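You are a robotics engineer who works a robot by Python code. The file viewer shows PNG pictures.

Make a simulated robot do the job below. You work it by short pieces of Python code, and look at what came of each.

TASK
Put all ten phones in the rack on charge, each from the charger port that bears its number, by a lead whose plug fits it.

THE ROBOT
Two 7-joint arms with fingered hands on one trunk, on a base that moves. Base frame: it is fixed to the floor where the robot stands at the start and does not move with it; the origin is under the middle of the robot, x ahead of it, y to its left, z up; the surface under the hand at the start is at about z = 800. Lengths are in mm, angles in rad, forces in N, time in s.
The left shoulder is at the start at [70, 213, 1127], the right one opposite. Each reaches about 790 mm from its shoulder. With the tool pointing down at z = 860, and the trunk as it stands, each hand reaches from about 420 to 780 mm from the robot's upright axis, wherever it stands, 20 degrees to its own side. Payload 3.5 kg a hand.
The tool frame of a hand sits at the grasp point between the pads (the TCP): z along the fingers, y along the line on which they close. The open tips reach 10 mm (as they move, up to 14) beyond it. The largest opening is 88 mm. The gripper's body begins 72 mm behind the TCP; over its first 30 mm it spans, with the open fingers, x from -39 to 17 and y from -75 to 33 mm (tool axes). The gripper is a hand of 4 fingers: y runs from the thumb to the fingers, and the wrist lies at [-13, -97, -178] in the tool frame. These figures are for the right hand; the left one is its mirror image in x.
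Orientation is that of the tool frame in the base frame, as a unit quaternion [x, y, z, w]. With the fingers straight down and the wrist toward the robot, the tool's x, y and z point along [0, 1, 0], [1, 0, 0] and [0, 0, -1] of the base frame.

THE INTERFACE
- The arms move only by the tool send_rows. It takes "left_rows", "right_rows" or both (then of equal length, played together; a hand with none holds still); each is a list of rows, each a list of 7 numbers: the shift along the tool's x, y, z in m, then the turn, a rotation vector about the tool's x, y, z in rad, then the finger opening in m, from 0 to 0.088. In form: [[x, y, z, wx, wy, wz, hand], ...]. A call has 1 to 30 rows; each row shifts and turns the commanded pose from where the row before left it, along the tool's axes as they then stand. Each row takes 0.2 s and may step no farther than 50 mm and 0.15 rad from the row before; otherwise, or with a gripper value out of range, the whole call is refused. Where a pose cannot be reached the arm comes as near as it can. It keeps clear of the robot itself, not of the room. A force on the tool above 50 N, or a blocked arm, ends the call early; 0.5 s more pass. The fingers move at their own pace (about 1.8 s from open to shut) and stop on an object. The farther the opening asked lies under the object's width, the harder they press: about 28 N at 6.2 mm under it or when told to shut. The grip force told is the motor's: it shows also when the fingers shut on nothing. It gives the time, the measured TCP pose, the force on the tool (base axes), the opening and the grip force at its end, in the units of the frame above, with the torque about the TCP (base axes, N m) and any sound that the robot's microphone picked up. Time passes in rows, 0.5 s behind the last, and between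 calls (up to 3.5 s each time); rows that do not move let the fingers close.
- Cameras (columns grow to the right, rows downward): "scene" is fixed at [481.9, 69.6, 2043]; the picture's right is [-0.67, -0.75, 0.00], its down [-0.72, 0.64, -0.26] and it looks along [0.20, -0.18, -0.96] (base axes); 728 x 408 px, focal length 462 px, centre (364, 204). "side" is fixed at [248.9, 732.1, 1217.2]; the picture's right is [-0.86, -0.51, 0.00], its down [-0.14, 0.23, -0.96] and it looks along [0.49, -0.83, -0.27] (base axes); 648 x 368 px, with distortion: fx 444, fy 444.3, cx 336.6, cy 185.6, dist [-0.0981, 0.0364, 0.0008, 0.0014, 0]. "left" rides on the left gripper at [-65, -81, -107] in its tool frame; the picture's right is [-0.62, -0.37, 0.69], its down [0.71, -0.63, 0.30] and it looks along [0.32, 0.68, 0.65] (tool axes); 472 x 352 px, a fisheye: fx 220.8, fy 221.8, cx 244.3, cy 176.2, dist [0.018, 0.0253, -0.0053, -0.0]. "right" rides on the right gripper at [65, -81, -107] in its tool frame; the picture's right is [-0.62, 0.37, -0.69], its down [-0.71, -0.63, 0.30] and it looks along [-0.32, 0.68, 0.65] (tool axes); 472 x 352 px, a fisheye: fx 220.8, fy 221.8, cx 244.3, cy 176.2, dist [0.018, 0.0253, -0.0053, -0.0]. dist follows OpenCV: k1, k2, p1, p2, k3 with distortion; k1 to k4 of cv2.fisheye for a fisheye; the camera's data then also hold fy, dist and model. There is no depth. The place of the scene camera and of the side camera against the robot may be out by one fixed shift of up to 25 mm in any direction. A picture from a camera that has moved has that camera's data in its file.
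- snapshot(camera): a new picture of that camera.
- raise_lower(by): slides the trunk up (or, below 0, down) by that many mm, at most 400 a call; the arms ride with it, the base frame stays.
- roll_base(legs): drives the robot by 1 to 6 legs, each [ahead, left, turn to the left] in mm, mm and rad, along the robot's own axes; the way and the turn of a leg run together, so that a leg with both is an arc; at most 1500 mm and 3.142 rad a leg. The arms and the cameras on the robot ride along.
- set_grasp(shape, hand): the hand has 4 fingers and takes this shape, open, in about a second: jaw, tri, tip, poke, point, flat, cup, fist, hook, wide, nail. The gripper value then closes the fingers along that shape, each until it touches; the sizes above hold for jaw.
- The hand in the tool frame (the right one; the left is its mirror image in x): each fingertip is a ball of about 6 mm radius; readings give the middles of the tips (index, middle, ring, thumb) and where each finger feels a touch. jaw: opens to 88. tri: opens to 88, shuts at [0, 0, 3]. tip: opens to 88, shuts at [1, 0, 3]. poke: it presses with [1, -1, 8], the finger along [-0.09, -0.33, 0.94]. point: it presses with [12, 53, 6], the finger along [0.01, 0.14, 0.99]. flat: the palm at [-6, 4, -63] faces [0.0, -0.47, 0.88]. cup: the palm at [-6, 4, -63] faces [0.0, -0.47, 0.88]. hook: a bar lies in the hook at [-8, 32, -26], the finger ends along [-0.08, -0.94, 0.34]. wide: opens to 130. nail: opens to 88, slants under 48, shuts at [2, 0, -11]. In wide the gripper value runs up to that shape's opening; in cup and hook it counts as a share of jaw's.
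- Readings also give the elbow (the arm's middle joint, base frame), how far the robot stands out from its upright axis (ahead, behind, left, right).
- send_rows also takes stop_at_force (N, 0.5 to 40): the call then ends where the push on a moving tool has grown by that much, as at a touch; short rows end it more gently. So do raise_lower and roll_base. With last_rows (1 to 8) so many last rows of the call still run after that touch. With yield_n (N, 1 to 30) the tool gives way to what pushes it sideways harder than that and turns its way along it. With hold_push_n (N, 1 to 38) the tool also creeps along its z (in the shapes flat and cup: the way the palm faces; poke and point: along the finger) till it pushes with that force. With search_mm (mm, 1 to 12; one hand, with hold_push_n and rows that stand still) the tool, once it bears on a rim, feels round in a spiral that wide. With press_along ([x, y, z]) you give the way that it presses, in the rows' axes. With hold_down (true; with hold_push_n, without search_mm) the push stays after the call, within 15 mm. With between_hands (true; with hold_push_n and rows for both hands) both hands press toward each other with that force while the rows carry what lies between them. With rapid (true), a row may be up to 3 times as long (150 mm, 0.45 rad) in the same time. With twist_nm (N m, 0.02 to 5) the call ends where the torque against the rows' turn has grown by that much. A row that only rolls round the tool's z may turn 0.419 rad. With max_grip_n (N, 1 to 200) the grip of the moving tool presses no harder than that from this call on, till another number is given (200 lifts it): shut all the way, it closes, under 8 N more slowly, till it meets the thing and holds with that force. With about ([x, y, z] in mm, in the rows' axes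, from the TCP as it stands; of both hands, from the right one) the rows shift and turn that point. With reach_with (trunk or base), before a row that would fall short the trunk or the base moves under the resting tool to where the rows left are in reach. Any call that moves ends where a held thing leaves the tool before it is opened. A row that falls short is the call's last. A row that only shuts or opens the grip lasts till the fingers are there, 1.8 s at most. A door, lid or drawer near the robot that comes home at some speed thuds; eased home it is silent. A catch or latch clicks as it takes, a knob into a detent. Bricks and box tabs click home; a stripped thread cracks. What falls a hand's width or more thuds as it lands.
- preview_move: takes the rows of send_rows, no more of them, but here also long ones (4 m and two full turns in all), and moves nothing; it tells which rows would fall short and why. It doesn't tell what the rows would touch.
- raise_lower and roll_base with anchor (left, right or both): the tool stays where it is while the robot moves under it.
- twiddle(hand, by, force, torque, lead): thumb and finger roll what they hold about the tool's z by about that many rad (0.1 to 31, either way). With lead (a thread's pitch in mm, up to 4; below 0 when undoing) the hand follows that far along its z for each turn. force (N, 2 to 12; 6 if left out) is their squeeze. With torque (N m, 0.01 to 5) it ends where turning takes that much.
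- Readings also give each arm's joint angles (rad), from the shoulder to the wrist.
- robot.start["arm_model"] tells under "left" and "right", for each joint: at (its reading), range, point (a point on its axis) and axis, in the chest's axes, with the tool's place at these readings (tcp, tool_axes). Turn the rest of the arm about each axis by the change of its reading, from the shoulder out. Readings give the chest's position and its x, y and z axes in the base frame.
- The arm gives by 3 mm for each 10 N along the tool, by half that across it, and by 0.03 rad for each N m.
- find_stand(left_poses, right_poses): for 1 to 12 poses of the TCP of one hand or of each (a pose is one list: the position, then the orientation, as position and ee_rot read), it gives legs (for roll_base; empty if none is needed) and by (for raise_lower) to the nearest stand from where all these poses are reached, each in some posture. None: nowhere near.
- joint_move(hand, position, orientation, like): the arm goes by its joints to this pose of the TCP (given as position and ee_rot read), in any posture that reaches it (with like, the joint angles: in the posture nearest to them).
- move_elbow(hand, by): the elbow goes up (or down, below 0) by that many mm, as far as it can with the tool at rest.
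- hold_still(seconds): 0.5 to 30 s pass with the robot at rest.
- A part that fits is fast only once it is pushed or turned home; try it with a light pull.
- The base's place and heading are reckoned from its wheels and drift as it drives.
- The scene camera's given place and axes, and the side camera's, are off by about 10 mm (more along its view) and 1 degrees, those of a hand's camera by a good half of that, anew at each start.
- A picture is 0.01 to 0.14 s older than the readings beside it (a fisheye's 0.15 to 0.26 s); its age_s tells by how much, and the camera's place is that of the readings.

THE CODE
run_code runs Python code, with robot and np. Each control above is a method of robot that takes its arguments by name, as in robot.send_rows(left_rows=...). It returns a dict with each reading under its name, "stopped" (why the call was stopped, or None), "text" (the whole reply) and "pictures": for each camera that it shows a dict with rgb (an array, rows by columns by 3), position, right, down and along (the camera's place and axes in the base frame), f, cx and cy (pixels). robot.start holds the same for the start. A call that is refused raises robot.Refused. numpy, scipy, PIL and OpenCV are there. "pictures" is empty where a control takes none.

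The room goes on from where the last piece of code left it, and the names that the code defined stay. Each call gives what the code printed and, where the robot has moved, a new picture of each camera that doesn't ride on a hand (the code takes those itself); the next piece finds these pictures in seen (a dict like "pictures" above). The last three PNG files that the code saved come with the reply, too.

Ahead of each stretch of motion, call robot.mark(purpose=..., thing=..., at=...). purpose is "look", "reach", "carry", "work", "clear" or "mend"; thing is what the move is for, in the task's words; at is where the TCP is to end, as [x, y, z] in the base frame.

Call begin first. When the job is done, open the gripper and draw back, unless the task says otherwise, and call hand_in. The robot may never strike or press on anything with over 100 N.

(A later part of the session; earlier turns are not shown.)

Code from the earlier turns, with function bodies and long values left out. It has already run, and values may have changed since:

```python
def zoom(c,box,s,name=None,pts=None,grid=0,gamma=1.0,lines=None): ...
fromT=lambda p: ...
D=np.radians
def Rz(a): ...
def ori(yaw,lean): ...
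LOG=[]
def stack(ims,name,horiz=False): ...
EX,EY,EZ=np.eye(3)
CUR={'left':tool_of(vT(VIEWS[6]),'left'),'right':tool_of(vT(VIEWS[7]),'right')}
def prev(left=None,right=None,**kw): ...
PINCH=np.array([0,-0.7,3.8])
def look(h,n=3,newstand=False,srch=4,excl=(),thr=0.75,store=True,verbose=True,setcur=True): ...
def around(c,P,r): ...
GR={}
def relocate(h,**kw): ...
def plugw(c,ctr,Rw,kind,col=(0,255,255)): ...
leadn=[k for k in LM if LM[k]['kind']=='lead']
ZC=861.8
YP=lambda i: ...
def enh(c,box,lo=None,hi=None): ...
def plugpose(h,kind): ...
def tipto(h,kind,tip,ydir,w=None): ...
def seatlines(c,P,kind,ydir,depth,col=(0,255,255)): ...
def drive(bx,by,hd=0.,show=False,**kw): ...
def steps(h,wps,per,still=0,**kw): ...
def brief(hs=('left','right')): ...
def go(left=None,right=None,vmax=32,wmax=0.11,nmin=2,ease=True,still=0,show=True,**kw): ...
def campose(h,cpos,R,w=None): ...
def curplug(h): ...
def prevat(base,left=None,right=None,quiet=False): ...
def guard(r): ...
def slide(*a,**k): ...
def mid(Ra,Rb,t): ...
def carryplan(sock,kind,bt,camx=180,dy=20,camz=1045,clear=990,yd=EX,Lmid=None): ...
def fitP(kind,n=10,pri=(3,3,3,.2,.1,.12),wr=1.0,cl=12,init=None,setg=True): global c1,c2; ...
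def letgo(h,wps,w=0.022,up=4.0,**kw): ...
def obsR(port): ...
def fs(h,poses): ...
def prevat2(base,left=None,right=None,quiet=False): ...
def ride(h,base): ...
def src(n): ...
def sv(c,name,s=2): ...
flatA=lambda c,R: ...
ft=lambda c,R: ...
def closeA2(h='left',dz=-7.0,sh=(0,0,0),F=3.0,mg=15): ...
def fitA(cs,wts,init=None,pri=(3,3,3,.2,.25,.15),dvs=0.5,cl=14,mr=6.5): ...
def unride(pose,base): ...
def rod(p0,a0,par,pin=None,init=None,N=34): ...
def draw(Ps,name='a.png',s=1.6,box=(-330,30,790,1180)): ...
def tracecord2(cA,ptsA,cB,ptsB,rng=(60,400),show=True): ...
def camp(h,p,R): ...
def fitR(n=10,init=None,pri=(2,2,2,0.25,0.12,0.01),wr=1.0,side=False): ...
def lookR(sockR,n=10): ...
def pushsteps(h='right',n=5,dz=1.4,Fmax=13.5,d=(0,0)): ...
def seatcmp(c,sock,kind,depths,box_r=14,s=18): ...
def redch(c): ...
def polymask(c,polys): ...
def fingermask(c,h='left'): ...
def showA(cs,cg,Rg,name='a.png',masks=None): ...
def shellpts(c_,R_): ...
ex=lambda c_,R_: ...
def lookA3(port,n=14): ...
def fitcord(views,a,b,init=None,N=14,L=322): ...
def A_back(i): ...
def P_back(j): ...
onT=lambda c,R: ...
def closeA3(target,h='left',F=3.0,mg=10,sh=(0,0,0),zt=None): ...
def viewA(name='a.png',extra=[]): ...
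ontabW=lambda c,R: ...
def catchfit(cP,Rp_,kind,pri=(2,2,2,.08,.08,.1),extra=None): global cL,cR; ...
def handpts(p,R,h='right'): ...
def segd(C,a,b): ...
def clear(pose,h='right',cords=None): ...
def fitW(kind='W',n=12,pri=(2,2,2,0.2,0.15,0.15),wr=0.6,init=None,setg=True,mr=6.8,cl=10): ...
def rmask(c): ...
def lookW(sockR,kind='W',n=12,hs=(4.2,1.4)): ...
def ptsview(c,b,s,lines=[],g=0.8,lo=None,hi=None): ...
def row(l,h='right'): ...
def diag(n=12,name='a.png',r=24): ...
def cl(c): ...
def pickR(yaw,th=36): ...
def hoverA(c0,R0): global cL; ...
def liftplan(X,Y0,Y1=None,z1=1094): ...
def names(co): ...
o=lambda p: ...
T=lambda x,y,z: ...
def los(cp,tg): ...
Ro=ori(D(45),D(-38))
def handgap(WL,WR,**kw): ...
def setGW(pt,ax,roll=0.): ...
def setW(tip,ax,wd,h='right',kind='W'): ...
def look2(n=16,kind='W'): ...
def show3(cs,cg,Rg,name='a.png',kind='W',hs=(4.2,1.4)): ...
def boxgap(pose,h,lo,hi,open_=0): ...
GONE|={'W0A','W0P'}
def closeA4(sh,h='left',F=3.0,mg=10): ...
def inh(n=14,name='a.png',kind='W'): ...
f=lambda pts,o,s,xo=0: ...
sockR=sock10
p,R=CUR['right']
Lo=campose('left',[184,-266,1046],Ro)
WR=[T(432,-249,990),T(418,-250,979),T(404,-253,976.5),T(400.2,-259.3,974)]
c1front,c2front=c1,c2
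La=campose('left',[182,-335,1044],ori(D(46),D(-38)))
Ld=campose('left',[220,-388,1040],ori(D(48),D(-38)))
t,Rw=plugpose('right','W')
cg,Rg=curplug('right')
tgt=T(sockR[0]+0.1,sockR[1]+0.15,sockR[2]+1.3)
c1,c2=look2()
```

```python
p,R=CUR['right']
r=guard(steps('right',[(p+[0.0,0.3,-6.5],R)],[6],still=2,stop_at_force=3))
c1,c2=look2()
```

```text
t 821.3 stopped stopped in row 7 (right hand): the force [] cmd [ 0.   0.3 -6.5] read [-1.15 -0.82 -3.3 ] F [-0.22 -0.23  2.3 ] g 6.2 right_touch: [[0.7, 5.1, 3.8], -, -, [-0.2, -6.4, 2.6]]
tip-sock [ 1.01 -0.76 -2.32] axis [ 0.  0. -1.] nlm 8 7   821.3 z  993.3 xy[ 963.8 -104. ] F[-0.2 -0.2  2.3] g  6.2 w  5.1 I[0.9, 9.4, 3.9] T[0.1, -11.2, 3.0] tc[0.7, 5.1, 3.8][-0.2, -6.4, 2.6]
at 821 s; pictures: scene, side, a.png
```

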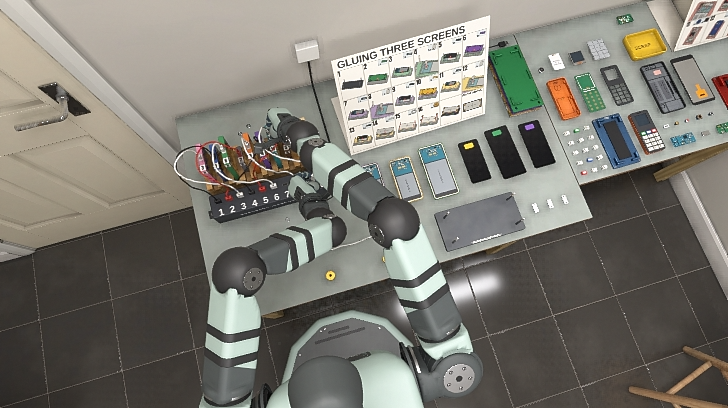

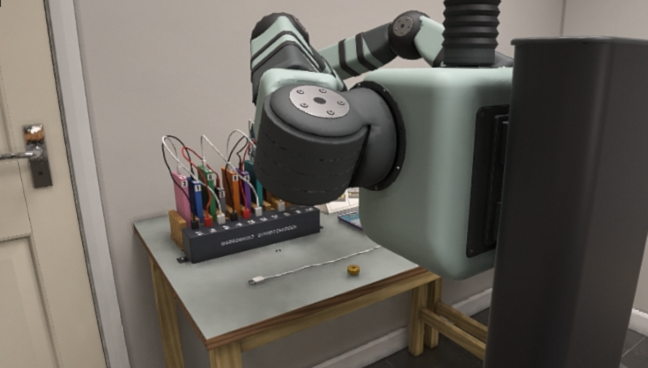

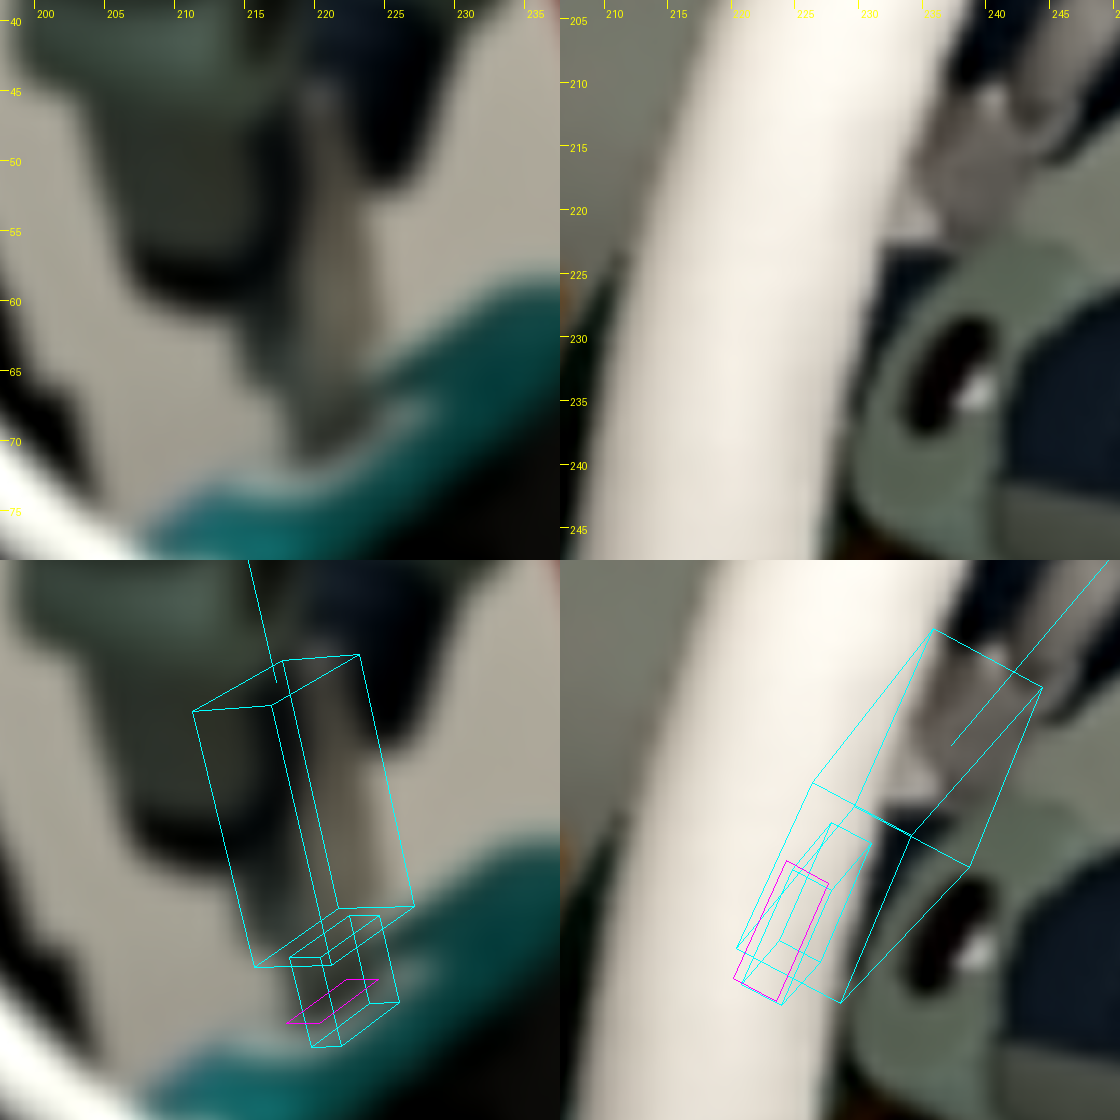

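```python
r=slide('right',8.5,[-0.8,0.7,0],n=2,still=4,max_grip_n=9)
c1,c2=look2()
```

```text
t 822.7 stopped: None []
  right T [ 399.9 -261.8  989.8] F [ 0.3 -0.2  6.4] w 5.0 g 8.9 q [ 2.11 -0.09  0.5   1.06  0.24 -0.3   0.23]  [[2.1, 5.9, 3.8], -, -, [1.5, -5.8, 2.6]]
moved [-1.66  0.16 -3.5 ] meanF [ 0.31 -0.16  6.41]
tip-sock [ 0.38 -0.52 -4.62] axis [ 0.01  0.   -1.  ] nlm 9 6   822.7 z  989.8 xy[ 962.4 -103.1] F[ 0.3 -0.2  6.4] g  8.9 w  5.0 I[1.6, 7.8, 5.3] T[0.2, -9.9, 2.0] tc[2.1, 5.9, 3.8][1.5, -5.8, 2.6]
at 823 s; pictures: scene, side, a.png
```

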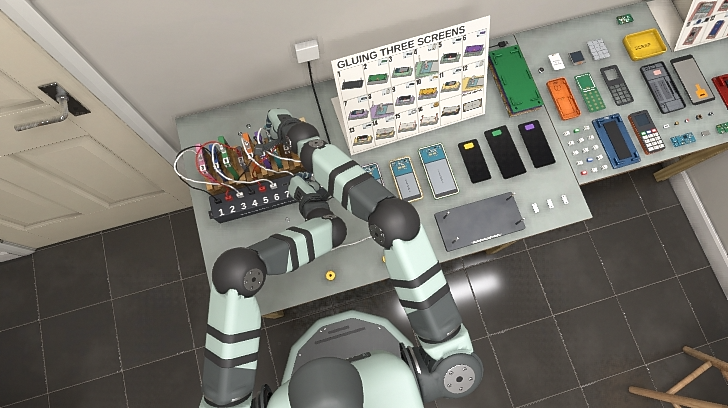

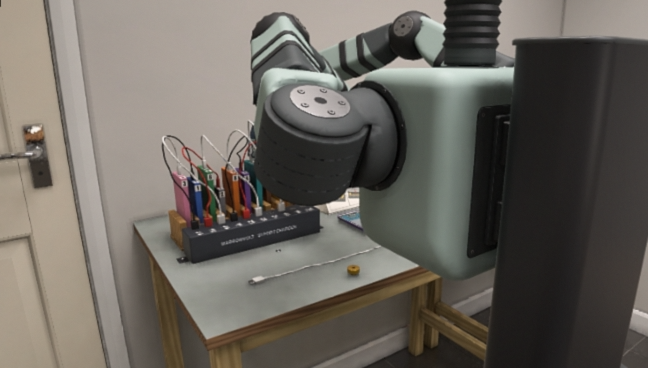

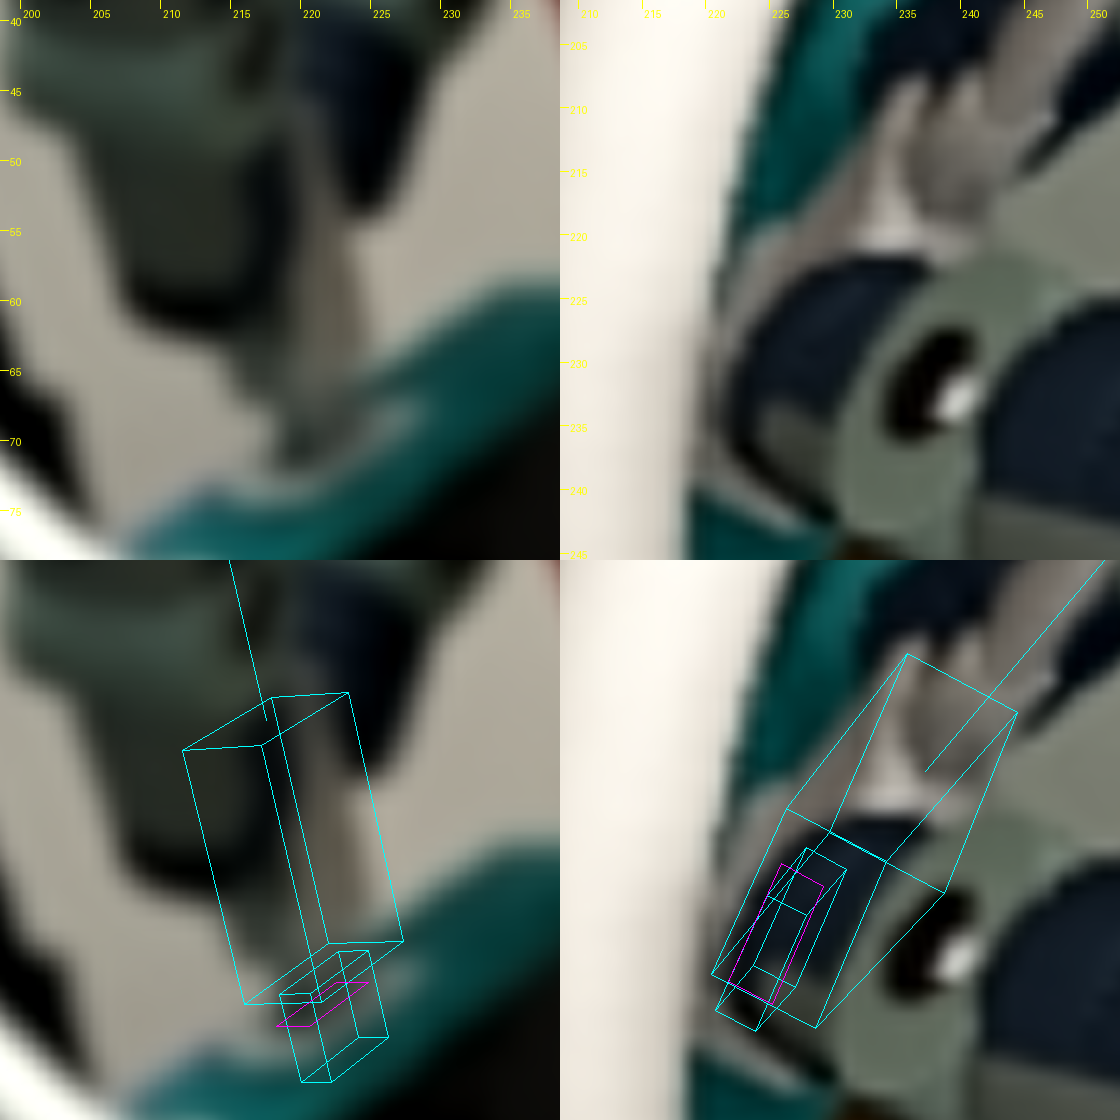

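```python
r=slide('right',14.5,[-0.2,0.3,0],n=2,still=8,max_grip_n=16)
print([l for l in r['text'].split('\n') if 'heard' in l])
c1,c2=look2()
b=around(c1,sockR+[0,0,8],15);e=enh(c1,b)
stack([zoom(e,b,16,gamma=0.8)]+[zoom(e,b,16,gamma=0.8,lines=seatlines(c1,sockR,'W',EX,d)) for d in(7,5.5)],'b.png',True)
```

```text
t 824.9 stopped: None ['heard: snap']
  right T [ 401.3 -261.6  983.6] F [-0.3 -0.2 11.5] w 5.0 g 16.2 q [ 2.09 -0.09  0.49  1.05  0.23 -0.28  0.22]  [[1.0, 6.2, 4.0], -, -, [-0.3, -6.4, 3.0]]
moved [ 1.47  0.2  -6.2 ] meanF [-0.26 -0.17 11.54]
['heard: snap']
tip-sock [  1.12  -0.14 -11.52] axis [ 0.01  0.   -1.  ] nlm 9 5   824.9 z  983.6 xy[ 963.8 -103.6] F[-0.3 -0.2 11.5] g 16.2 w  5.0 I[1.5, 8.4, 4.1] T[0.2, -9.9, 2.0] tc[1.0, 6.2, 4.0][-0.3, -6.4, 3.0]
at 825 s; pictures: scene, side, a.png, b.png
```

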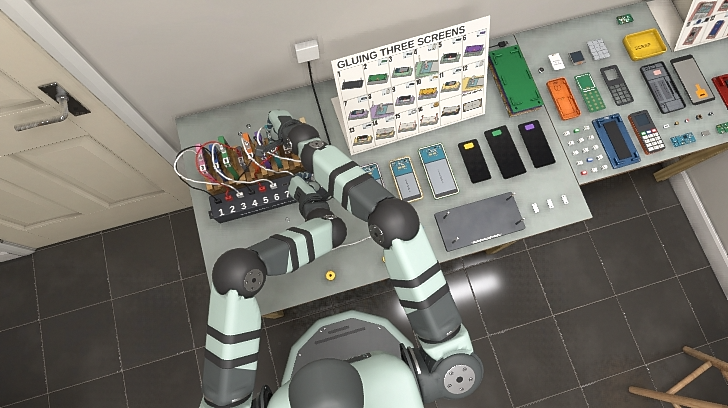

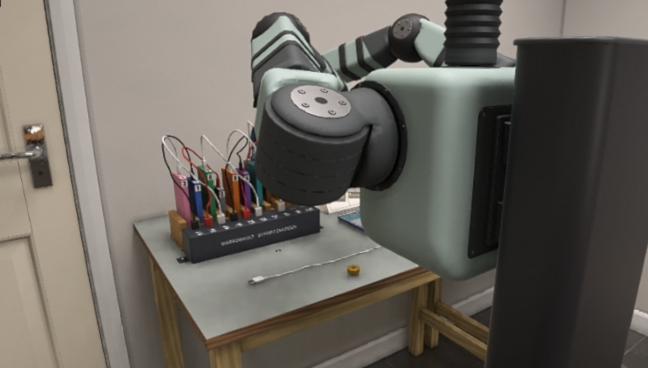

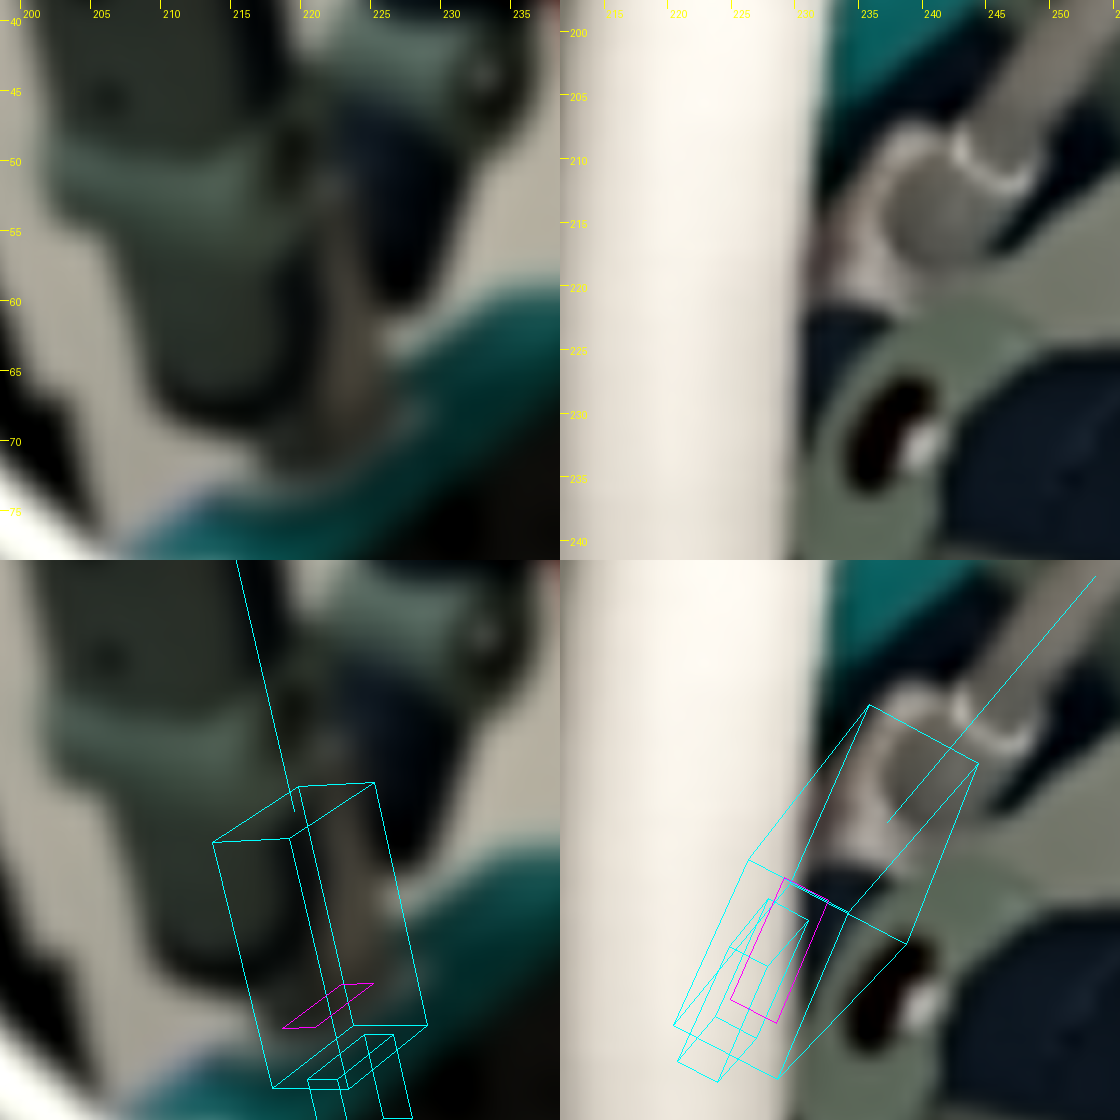

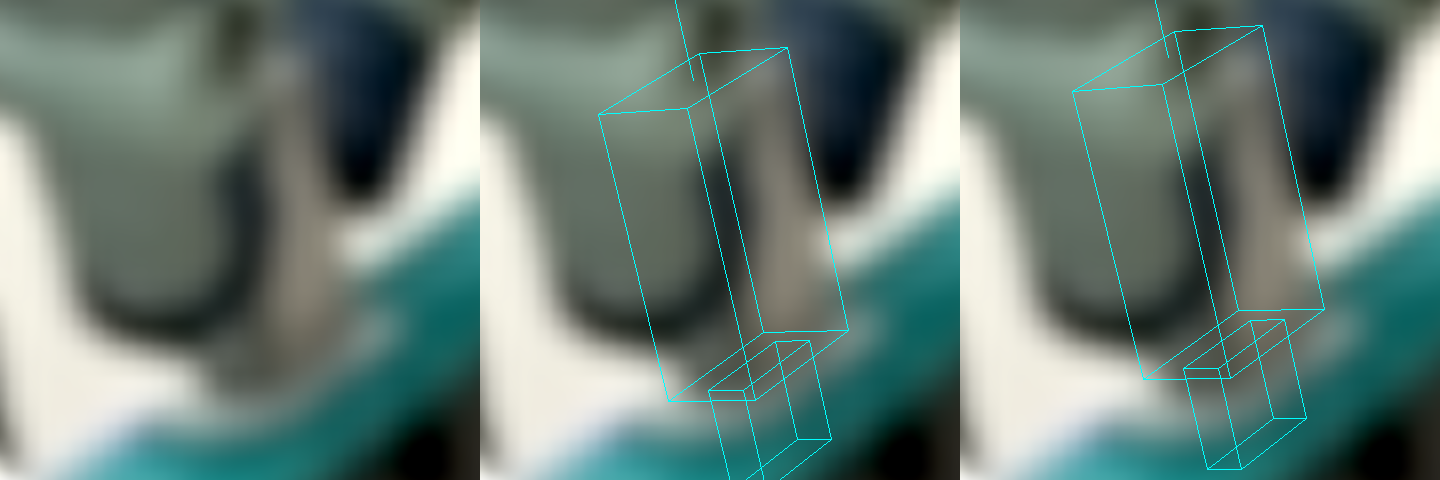

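```python
GONE.add('top6')
port=np.array([308,YP(10),ZC]);bt=(-305,YP(10)-160,0.0)
p,R=CUR['right']
Robs=campose('right',[205,YP(10)-185,1025],ori(D(42),D(10)),0.02)
wr=[(p+[2,-9,22],R,0.020),(p+[14,-14,50],R,0.020),(p+[20,-32,85],R,0.020),(np.array([400,-370,1092.]),mid(R,Robs[1],0.15),0.02),(np.array([335,-470,1050.]),mid(R,Robs[1],0.6),0.02),(Robs[0]+[4,4,45],Robs[1],0.02),Robs]
Lstay=[(CUR['left'][0]+[0,0,0.01],CUR['left'][1])]
print([clear(w,'right') for w in wr],handgap(Lstay,wr))
r=prev(right=wr)
Lb=tipto('left','A',port+[0,0,3],EY)
print(prevat(bt[:2],left=[CUR['left'],Lb],right=[Robs]))
```

```text
[{5: (-3, 1, [385, -278, 1025])}, {5: (9, 1, [382, -275, 1029])}, {}, {}, {}, {}, {}] [78, 85, 103, 128, 143, 148, 138, 130, 117, 108, 105, 103, 99, 100, 103, 106, 108]
16 ['every row is in reach']
(-305, -509.96) 15 ['every row is in reach']
True
at 825 s; pictures: scene, side
```

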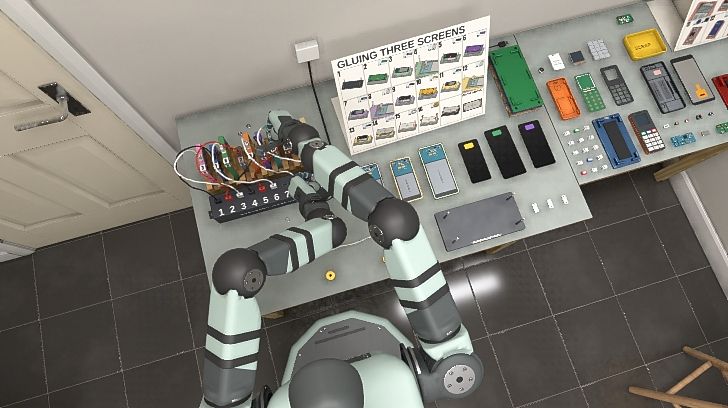

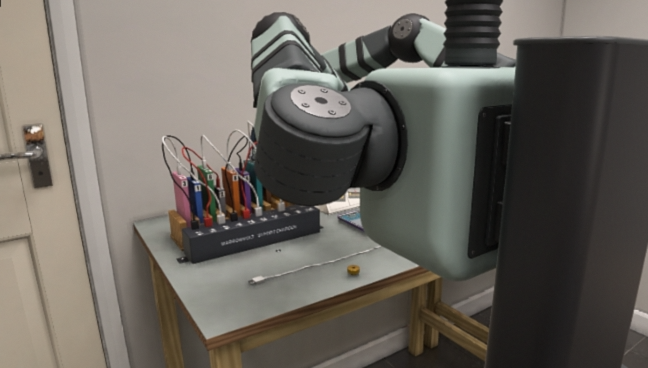

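```python
robot.mark(purpose='clear',thing='small white plug in phone 10',at=fromT(Robs[0]).tolist())
r=letgo('right',wr,w=0.020,up=9.0,vmax=28)
cL=look('left',6,excl=leadn,store=False);cR=look('right',6,excl=leadn,store=False)
stack([zoom(cL,(0,0,472,352),1.6),zoom(cR,(0,0,472,352),1.6)],'b.png',True)
```

```text
t 826.5 stopped: None []
  right T [ 399.4 -260.6  984.2] F [-0.9 -0.5 -0.9] w 21.6 g 0.0 q [ 2.1  -0.1   0.5   1.07  0.24 -0.29  0.23] 
t 831.2 stopped: None []
  right T [ 291.1 -513.3  916. ] F [0.7 0.5 0. ] w 21.5 g 0.1 q [ 2.21  0.46  0.09  1.43 -0.34 -0.54 -0.83] 
left n 12 inl 10 med 0.29 dv [-0.08  0.25 -0.78] [ 2.61  1.08 -2.09] sd [0.35 0.34 0.33]
  pinch at [ 289.33 -337.89  913.89] was [ 288.43 -337.37  914.3 ] dR [ 0.05  0.55 -0.84]
right n 16 inl 13 med 0.21 dv [-1.38 -0.67 -2.52] [ 1.27 -2.2  -2.68] sd [0.39 0.36 0.41]
  pinch at [ 290.6  -513.45  908.36] was [ 292.4  -514.6   908.25] dR [-0.19  4.62 -1.87]
at 831 s; pictures: scene, side, b.png
```

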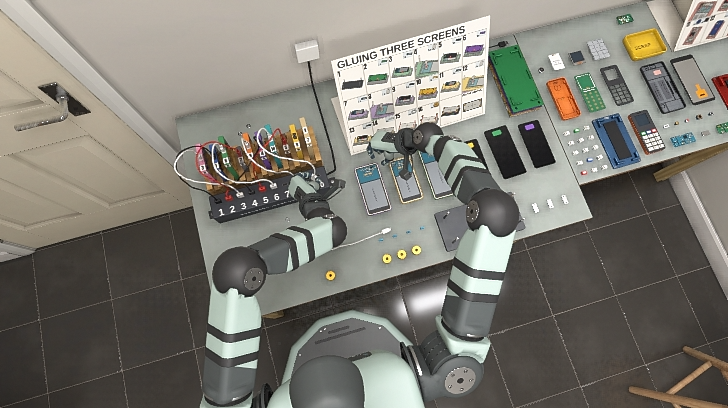

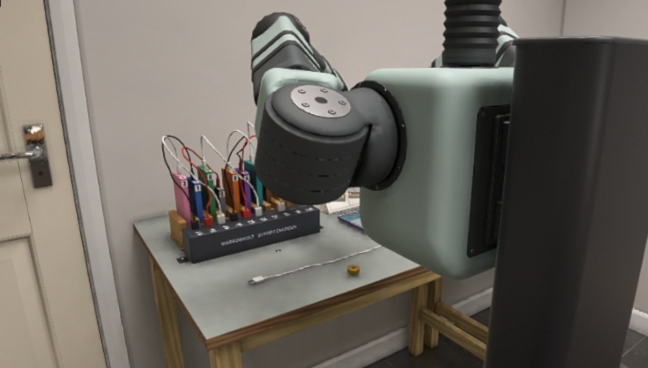

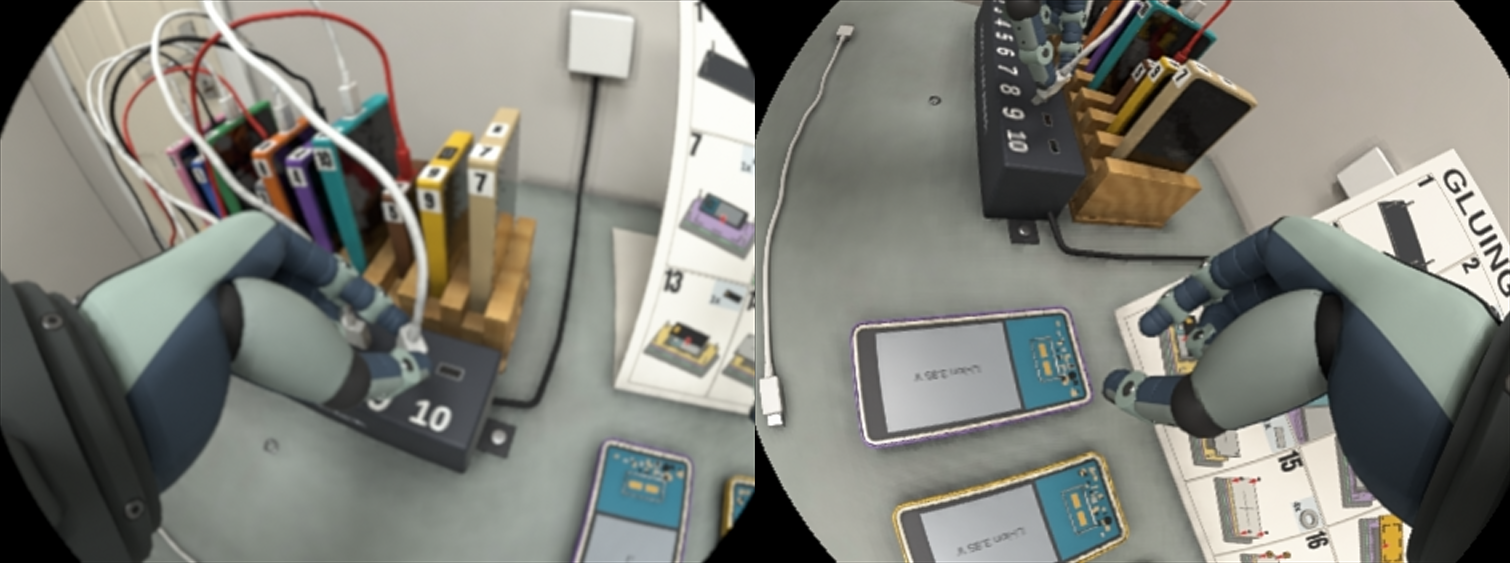

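```python
Lb=tipto('left','A',port+[-0.5,0,3.2],EY)
robot.mark(purpose='carry',thing='large white plug to port 10',at=fromT(Lb[0]).tolist())
r=drive(*bt,anchor='both');brief()
cL=relocate('left',excl=leadn);cR=look('right',excl=leadn)
cg,Rg=curplug('left');b=(234,192,272,230);e=enh(cL,b);s=480/38
b2=around(cR,cg,16);e2=enh(cR,b2)
stack([zoom(e,b,s,grid=5,gamma=0.7),zoom(e,b,s,gamma=0.7,lines=plugw(cL,cg,Rg,'A')),zoom(e2,b2,14,gamma=0.8),zoom(e2,b2,14,gamma=0.8,lines=plugw(cR,cg,Rg,'A'))],'a.png',True)
```

```text
drive: stopped None baseT [-300.04 -502.41   -0.  ] []
t 836.5 stopped: None []
  left T [ 290.8 -326.2  917.8] F [ 0.2  1.5 -0.9] w 8.6 g 6.6 q [2.21 0.37 0.54 1.94 0.66 0.59 0.9 ]  [[-0.9, 5.8, 4.0], -, -, [-0.6, -9.6, 3.6]]
  right T [ 293.6 -502.5  916.6] F [-0.2 -0.3 -0.2] w 21.5 g 0.2 q [ 2.12  0.03  0.38  1.35 -0.15 -0.34 -0.48] 
left n 13 inl 11 med 0.42 dv [-2.58 -1.43 -0.16] [ 1.18  1.   -1.75] sd [0.36 0.45 0.32]
baseT [-302.83 -502.93   -0.  ]
  pinch at [ 288.52 -329.13  913.59] was [ 292.07 -328.34  914.32] dR [ 1.92  2.09 -1.34]
right n 16 inl 14 med 0.19 dv [ 0.14  2.25 -1.03] [ 0.26  1.48 -0.8 ] sd [0.4  0.36 0.41]
  pinch at [ 290.61 -504.07  909.68] was [ 289.82 -504.1   911.47] dR [-0.82 -0.45  0.28]
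at 837 s; pictures: scene, side, a.png
```

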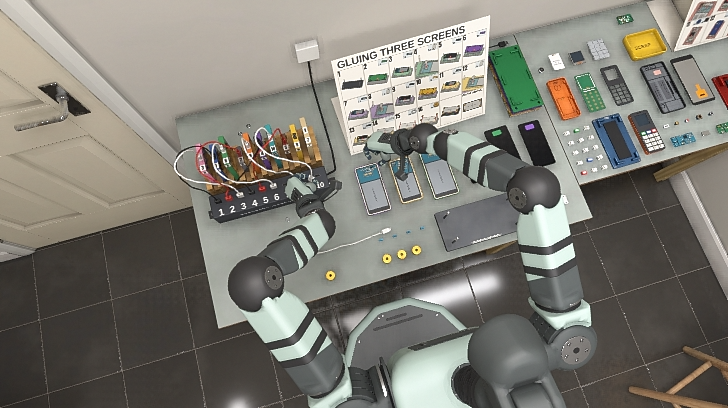

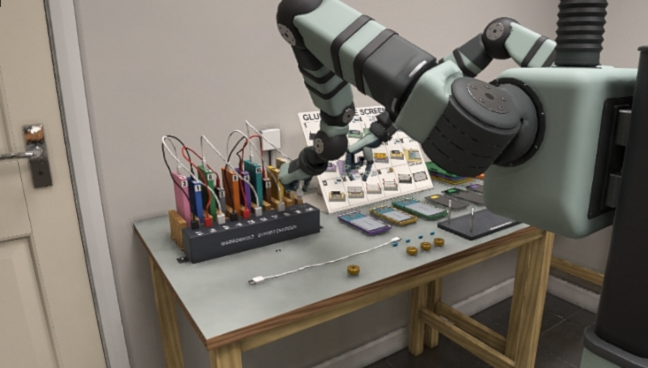

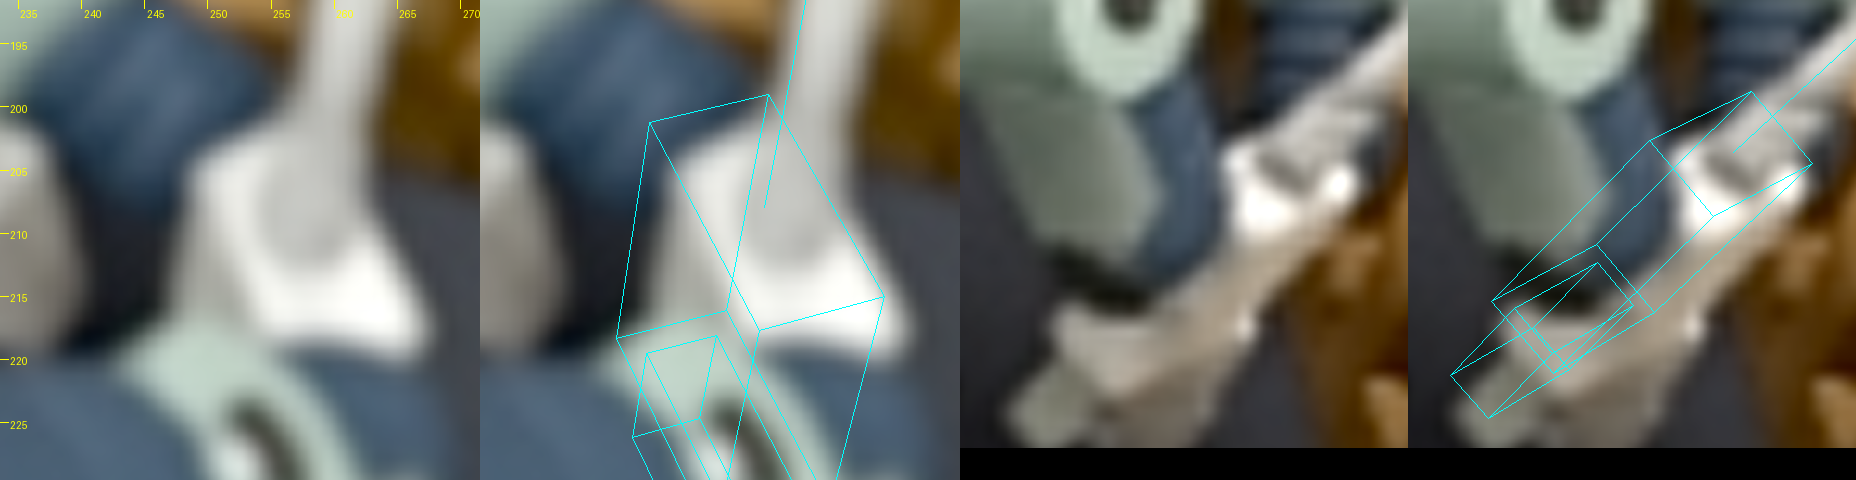

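```python
o,Rp=GR['left'];GR['left']=(o+[0,-1.4,0]+Rp[:,2]*1.1-Rp[:,0]*0.6,Rp)
La=tipto('left','A',port+[-10,4,16],Rz(D(-12))@EY);Lb=tipto('left','A',port+[-0.3,0.3,3.2],EY)
r=prev(left=[La,Lb]);print(clear(La,'left'),clear(Lb,'left'))
if 'every row' in r['text']:
    r=guard(go(left=[La,Lb],vmax=26,still=2))
    cL,cR=lookA3(port)
```

```text
9 ['every row is in reach']
{} {}
t 838.8 stopped: None []
  left T [ 302.8 -349.2  891.7] F [-0.3 -0.2  0. ] w 8.6 g 6.2 q [ 1.91 -0.22  0.57  1.5   1.36  0.3   2.07]  [[-0.9, 6.0, 4.0], -, -, [0.4, -10.0, 2.6]]
tip-port [-0.38 -1.25  3.76] axis [ 0.  0. -1.] wdir [-0.  1.  0.] F [-0.28 -0.22  0.05] [-1.4, 8.8, 4.1] [1.2, -14.0, 2.7] nlm 10 7
at 839 s; pictures: scene, side, a.png
```

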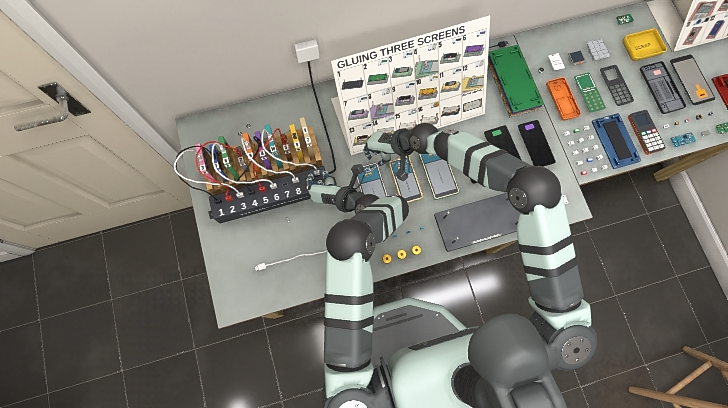

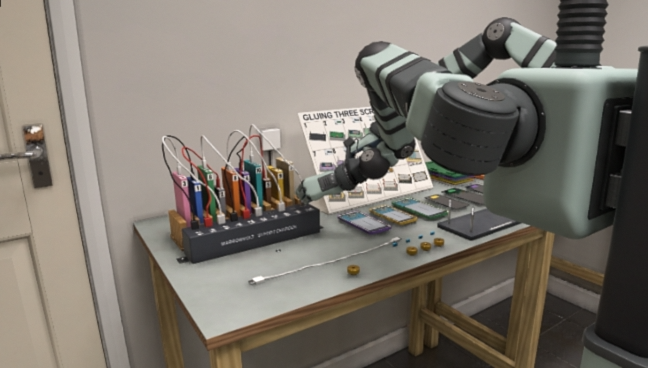

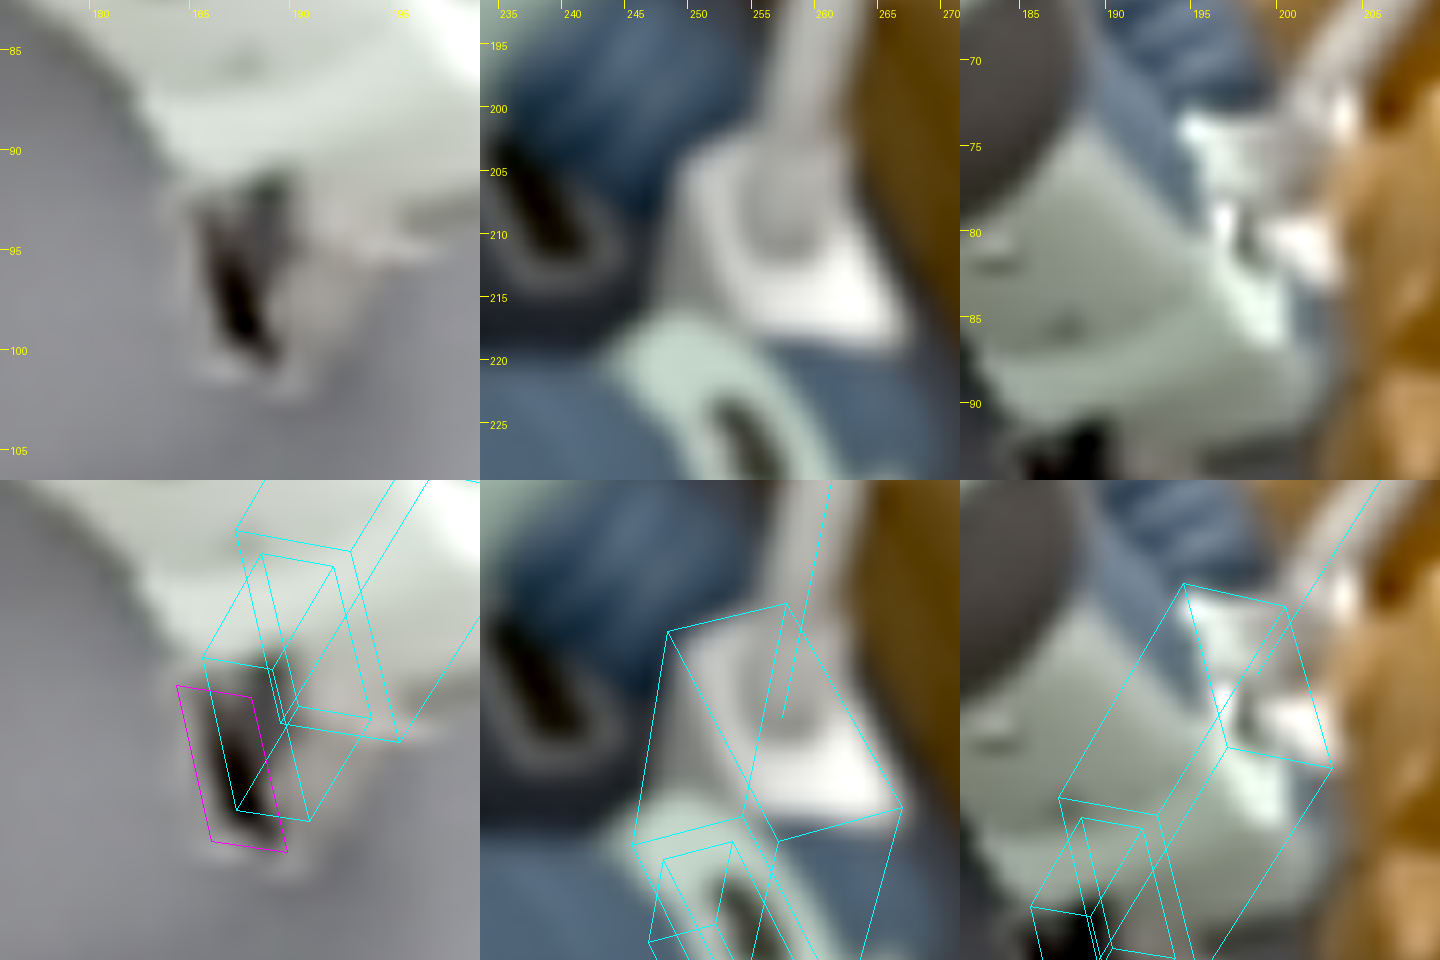

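```python
t,Rw=plugpose('left','A');setW(t+[0.6,0,-0.2],[0,0,-1],[0.05,1,0],'left','A')
Lb=tipto('left','A',port+[0.3,0.0,1.8],EY);Lc=tipto('left','A',port+[0.4,0.0,-5],EY)
robot.mark(purpose='work',thing='large white plug into port 10',at=fromT(Lc[0]).tolist())
r=guard(steps('left',[Lb,Lc],[2,5],still=2,stop_at_force=3,max_grip_n=8))
cL,cR=lookA3(port)
```

```text
t 840.7 stopped stopped in row 7 (left hand): the force  [] cmd [ 0.09  0.95 -8.56] read [ 0.74  1.62 -2.5 ] F [-0.17 -0.76  1.8 ] g 4.8 left_touch: [[-0.6, 5.5, 4.3], -, -, [1.1, -10.3, 3.2]]
dead reckoning far from reading [-2.79  2.15 -0.08 -0.    0.   -0.03]
tip-port [0.97 0.22 0.38] axis [ 0.  0. -1.] wdir [-0.  1.  0.] F [-0.17 -0.76  1.8 ] [-0.8, 10.0, 3.7] [1.0, -14.2, 3.1] nlm 11 7
at 841 s; pictures: scene, side, a.png
```

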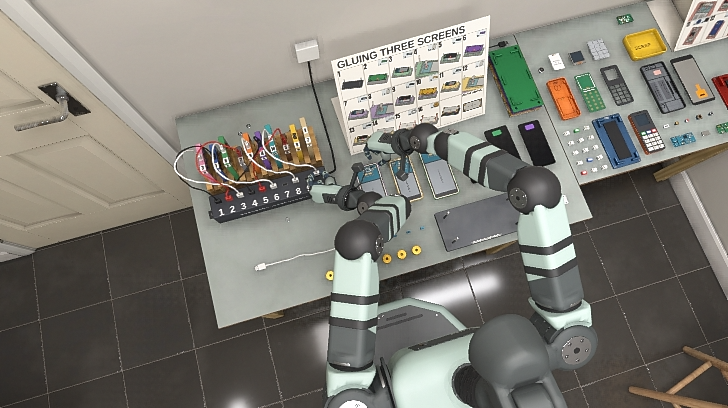

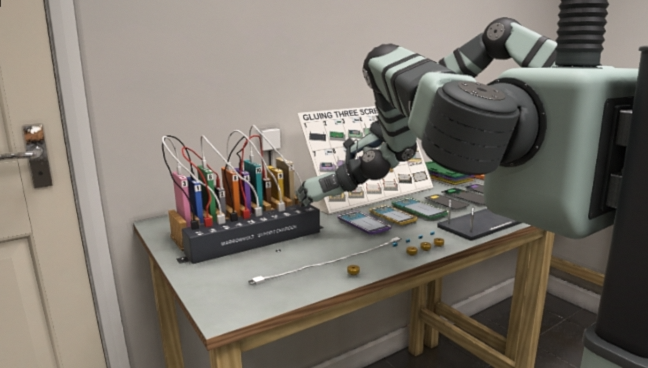

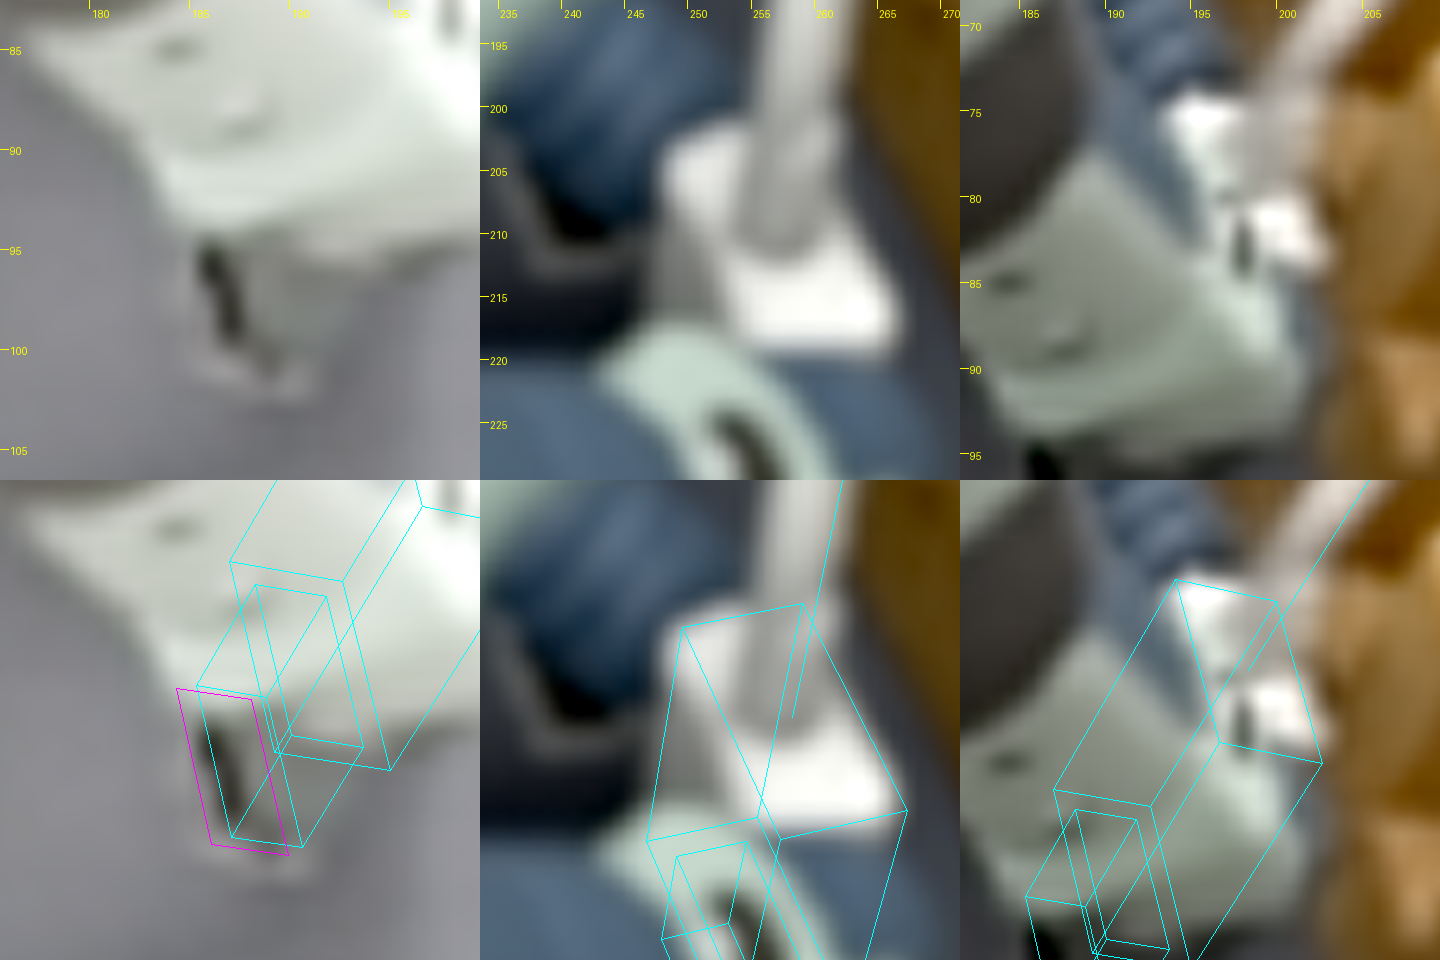

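```python
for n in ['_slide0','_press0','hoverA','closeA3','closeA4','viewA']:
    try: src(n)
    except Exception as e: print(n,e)
print([row(l) for l in LOG[-3:]])
cL,cR=lookA3(port)
```

```text
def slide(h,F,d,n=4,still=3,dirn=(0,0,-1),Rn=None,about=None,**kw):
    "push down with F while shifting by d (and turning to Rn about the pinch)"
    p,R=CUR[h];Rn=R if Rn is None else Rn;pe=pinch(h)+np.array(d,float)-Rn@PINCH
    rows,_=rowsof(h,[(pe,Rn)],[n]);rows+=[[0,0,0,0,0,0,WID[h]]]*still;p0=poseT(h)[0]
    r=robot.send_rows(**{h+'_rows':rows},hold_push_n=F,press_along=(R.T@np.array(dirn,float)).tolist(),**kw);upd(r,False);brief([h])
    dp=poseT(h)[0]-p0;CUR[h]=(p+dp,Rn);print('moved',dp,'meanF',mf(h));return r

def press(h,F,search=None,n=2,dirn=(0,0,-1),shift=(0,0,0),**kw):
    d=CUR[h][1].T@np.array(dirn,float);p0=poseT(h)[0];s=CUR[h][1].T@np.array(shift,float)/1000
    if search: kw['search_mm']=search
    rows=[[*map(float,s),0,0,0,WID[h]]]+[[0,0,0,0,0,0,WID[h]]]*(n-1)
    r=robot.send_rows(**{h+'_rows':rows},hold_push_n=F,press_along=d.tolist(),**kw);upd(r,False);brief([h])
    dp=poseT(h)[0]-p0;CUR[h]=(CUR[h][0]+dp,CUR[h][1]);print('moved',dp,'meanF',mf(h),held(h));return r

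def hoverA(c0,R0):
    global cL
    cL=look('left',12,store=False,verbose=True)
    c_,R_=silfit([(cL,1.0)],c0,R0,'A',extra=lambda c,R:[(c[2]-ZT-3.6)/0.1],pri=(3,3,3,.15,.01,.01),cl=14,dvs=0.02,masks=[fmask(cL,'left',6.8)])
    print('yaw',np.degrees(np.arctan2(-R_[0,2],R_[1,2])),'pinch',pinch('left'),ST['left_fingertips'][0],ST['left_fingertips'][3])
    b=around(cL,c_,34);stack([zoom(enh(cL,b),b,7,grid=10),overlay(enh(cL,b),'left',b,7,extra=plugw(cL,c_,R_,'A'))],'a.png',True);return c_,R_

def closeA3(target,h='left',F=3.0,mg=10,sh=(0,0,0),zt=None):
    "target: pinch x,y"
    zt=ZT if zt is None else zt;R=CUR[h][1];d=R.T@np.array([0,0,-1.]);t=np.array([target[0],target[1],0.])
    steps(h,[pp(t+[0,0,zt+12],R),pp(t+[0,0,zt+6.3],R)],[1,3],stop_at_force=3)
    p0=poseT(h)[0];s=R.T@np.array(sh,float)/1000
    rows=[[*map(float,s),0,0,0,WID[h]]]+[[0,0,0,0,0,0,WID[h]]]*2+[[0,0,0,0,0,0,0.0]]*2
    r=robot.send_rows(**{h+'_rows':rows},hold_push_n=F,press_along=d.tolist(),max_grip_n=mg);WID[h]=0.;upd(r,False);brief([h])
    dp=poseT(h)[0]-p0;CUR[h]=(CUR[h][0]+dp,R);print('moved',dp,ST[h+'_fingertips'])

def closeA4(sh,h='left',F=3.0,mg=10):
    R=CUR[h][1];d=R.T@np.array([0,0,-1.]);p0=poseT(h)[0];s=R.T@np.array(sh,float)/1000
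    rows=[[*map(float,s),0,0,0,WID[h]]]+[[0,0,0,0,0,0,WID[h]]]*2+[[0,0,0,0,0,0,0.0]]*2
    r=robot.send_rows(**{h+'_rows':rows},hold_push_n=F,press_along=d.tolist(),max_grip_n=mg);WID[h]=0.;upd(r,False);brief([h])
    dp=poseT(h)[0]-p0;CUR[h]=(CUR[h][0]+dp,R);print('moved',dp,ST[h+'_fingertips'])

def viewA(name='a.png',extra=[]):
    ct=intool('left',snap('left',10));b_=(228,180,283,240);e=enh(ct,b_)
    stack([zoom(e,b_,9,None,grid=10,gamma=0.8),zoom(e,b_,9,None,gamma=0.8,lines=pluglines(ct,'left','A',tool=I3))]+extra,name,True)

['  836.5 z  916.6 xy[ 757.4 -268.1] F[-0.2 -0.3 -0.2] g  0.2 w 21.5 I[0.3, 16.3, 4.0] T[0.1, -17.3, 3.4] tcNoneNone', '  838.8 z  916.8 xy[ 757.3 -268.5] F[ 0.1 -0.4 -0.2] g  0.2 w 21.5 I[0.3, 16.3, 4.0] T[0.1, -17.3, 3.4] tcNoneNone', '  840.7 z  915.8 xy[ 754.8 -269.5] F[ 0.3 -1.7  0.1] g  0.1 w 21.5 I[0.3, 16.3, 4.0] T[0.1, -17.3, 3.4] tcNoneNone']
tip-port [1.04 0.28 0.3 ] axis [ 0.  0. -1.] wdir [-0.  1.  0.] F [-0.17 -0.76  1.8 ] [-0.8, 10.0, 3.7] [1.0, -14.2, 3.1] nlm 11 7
at 841 s; pictures: a.png
```

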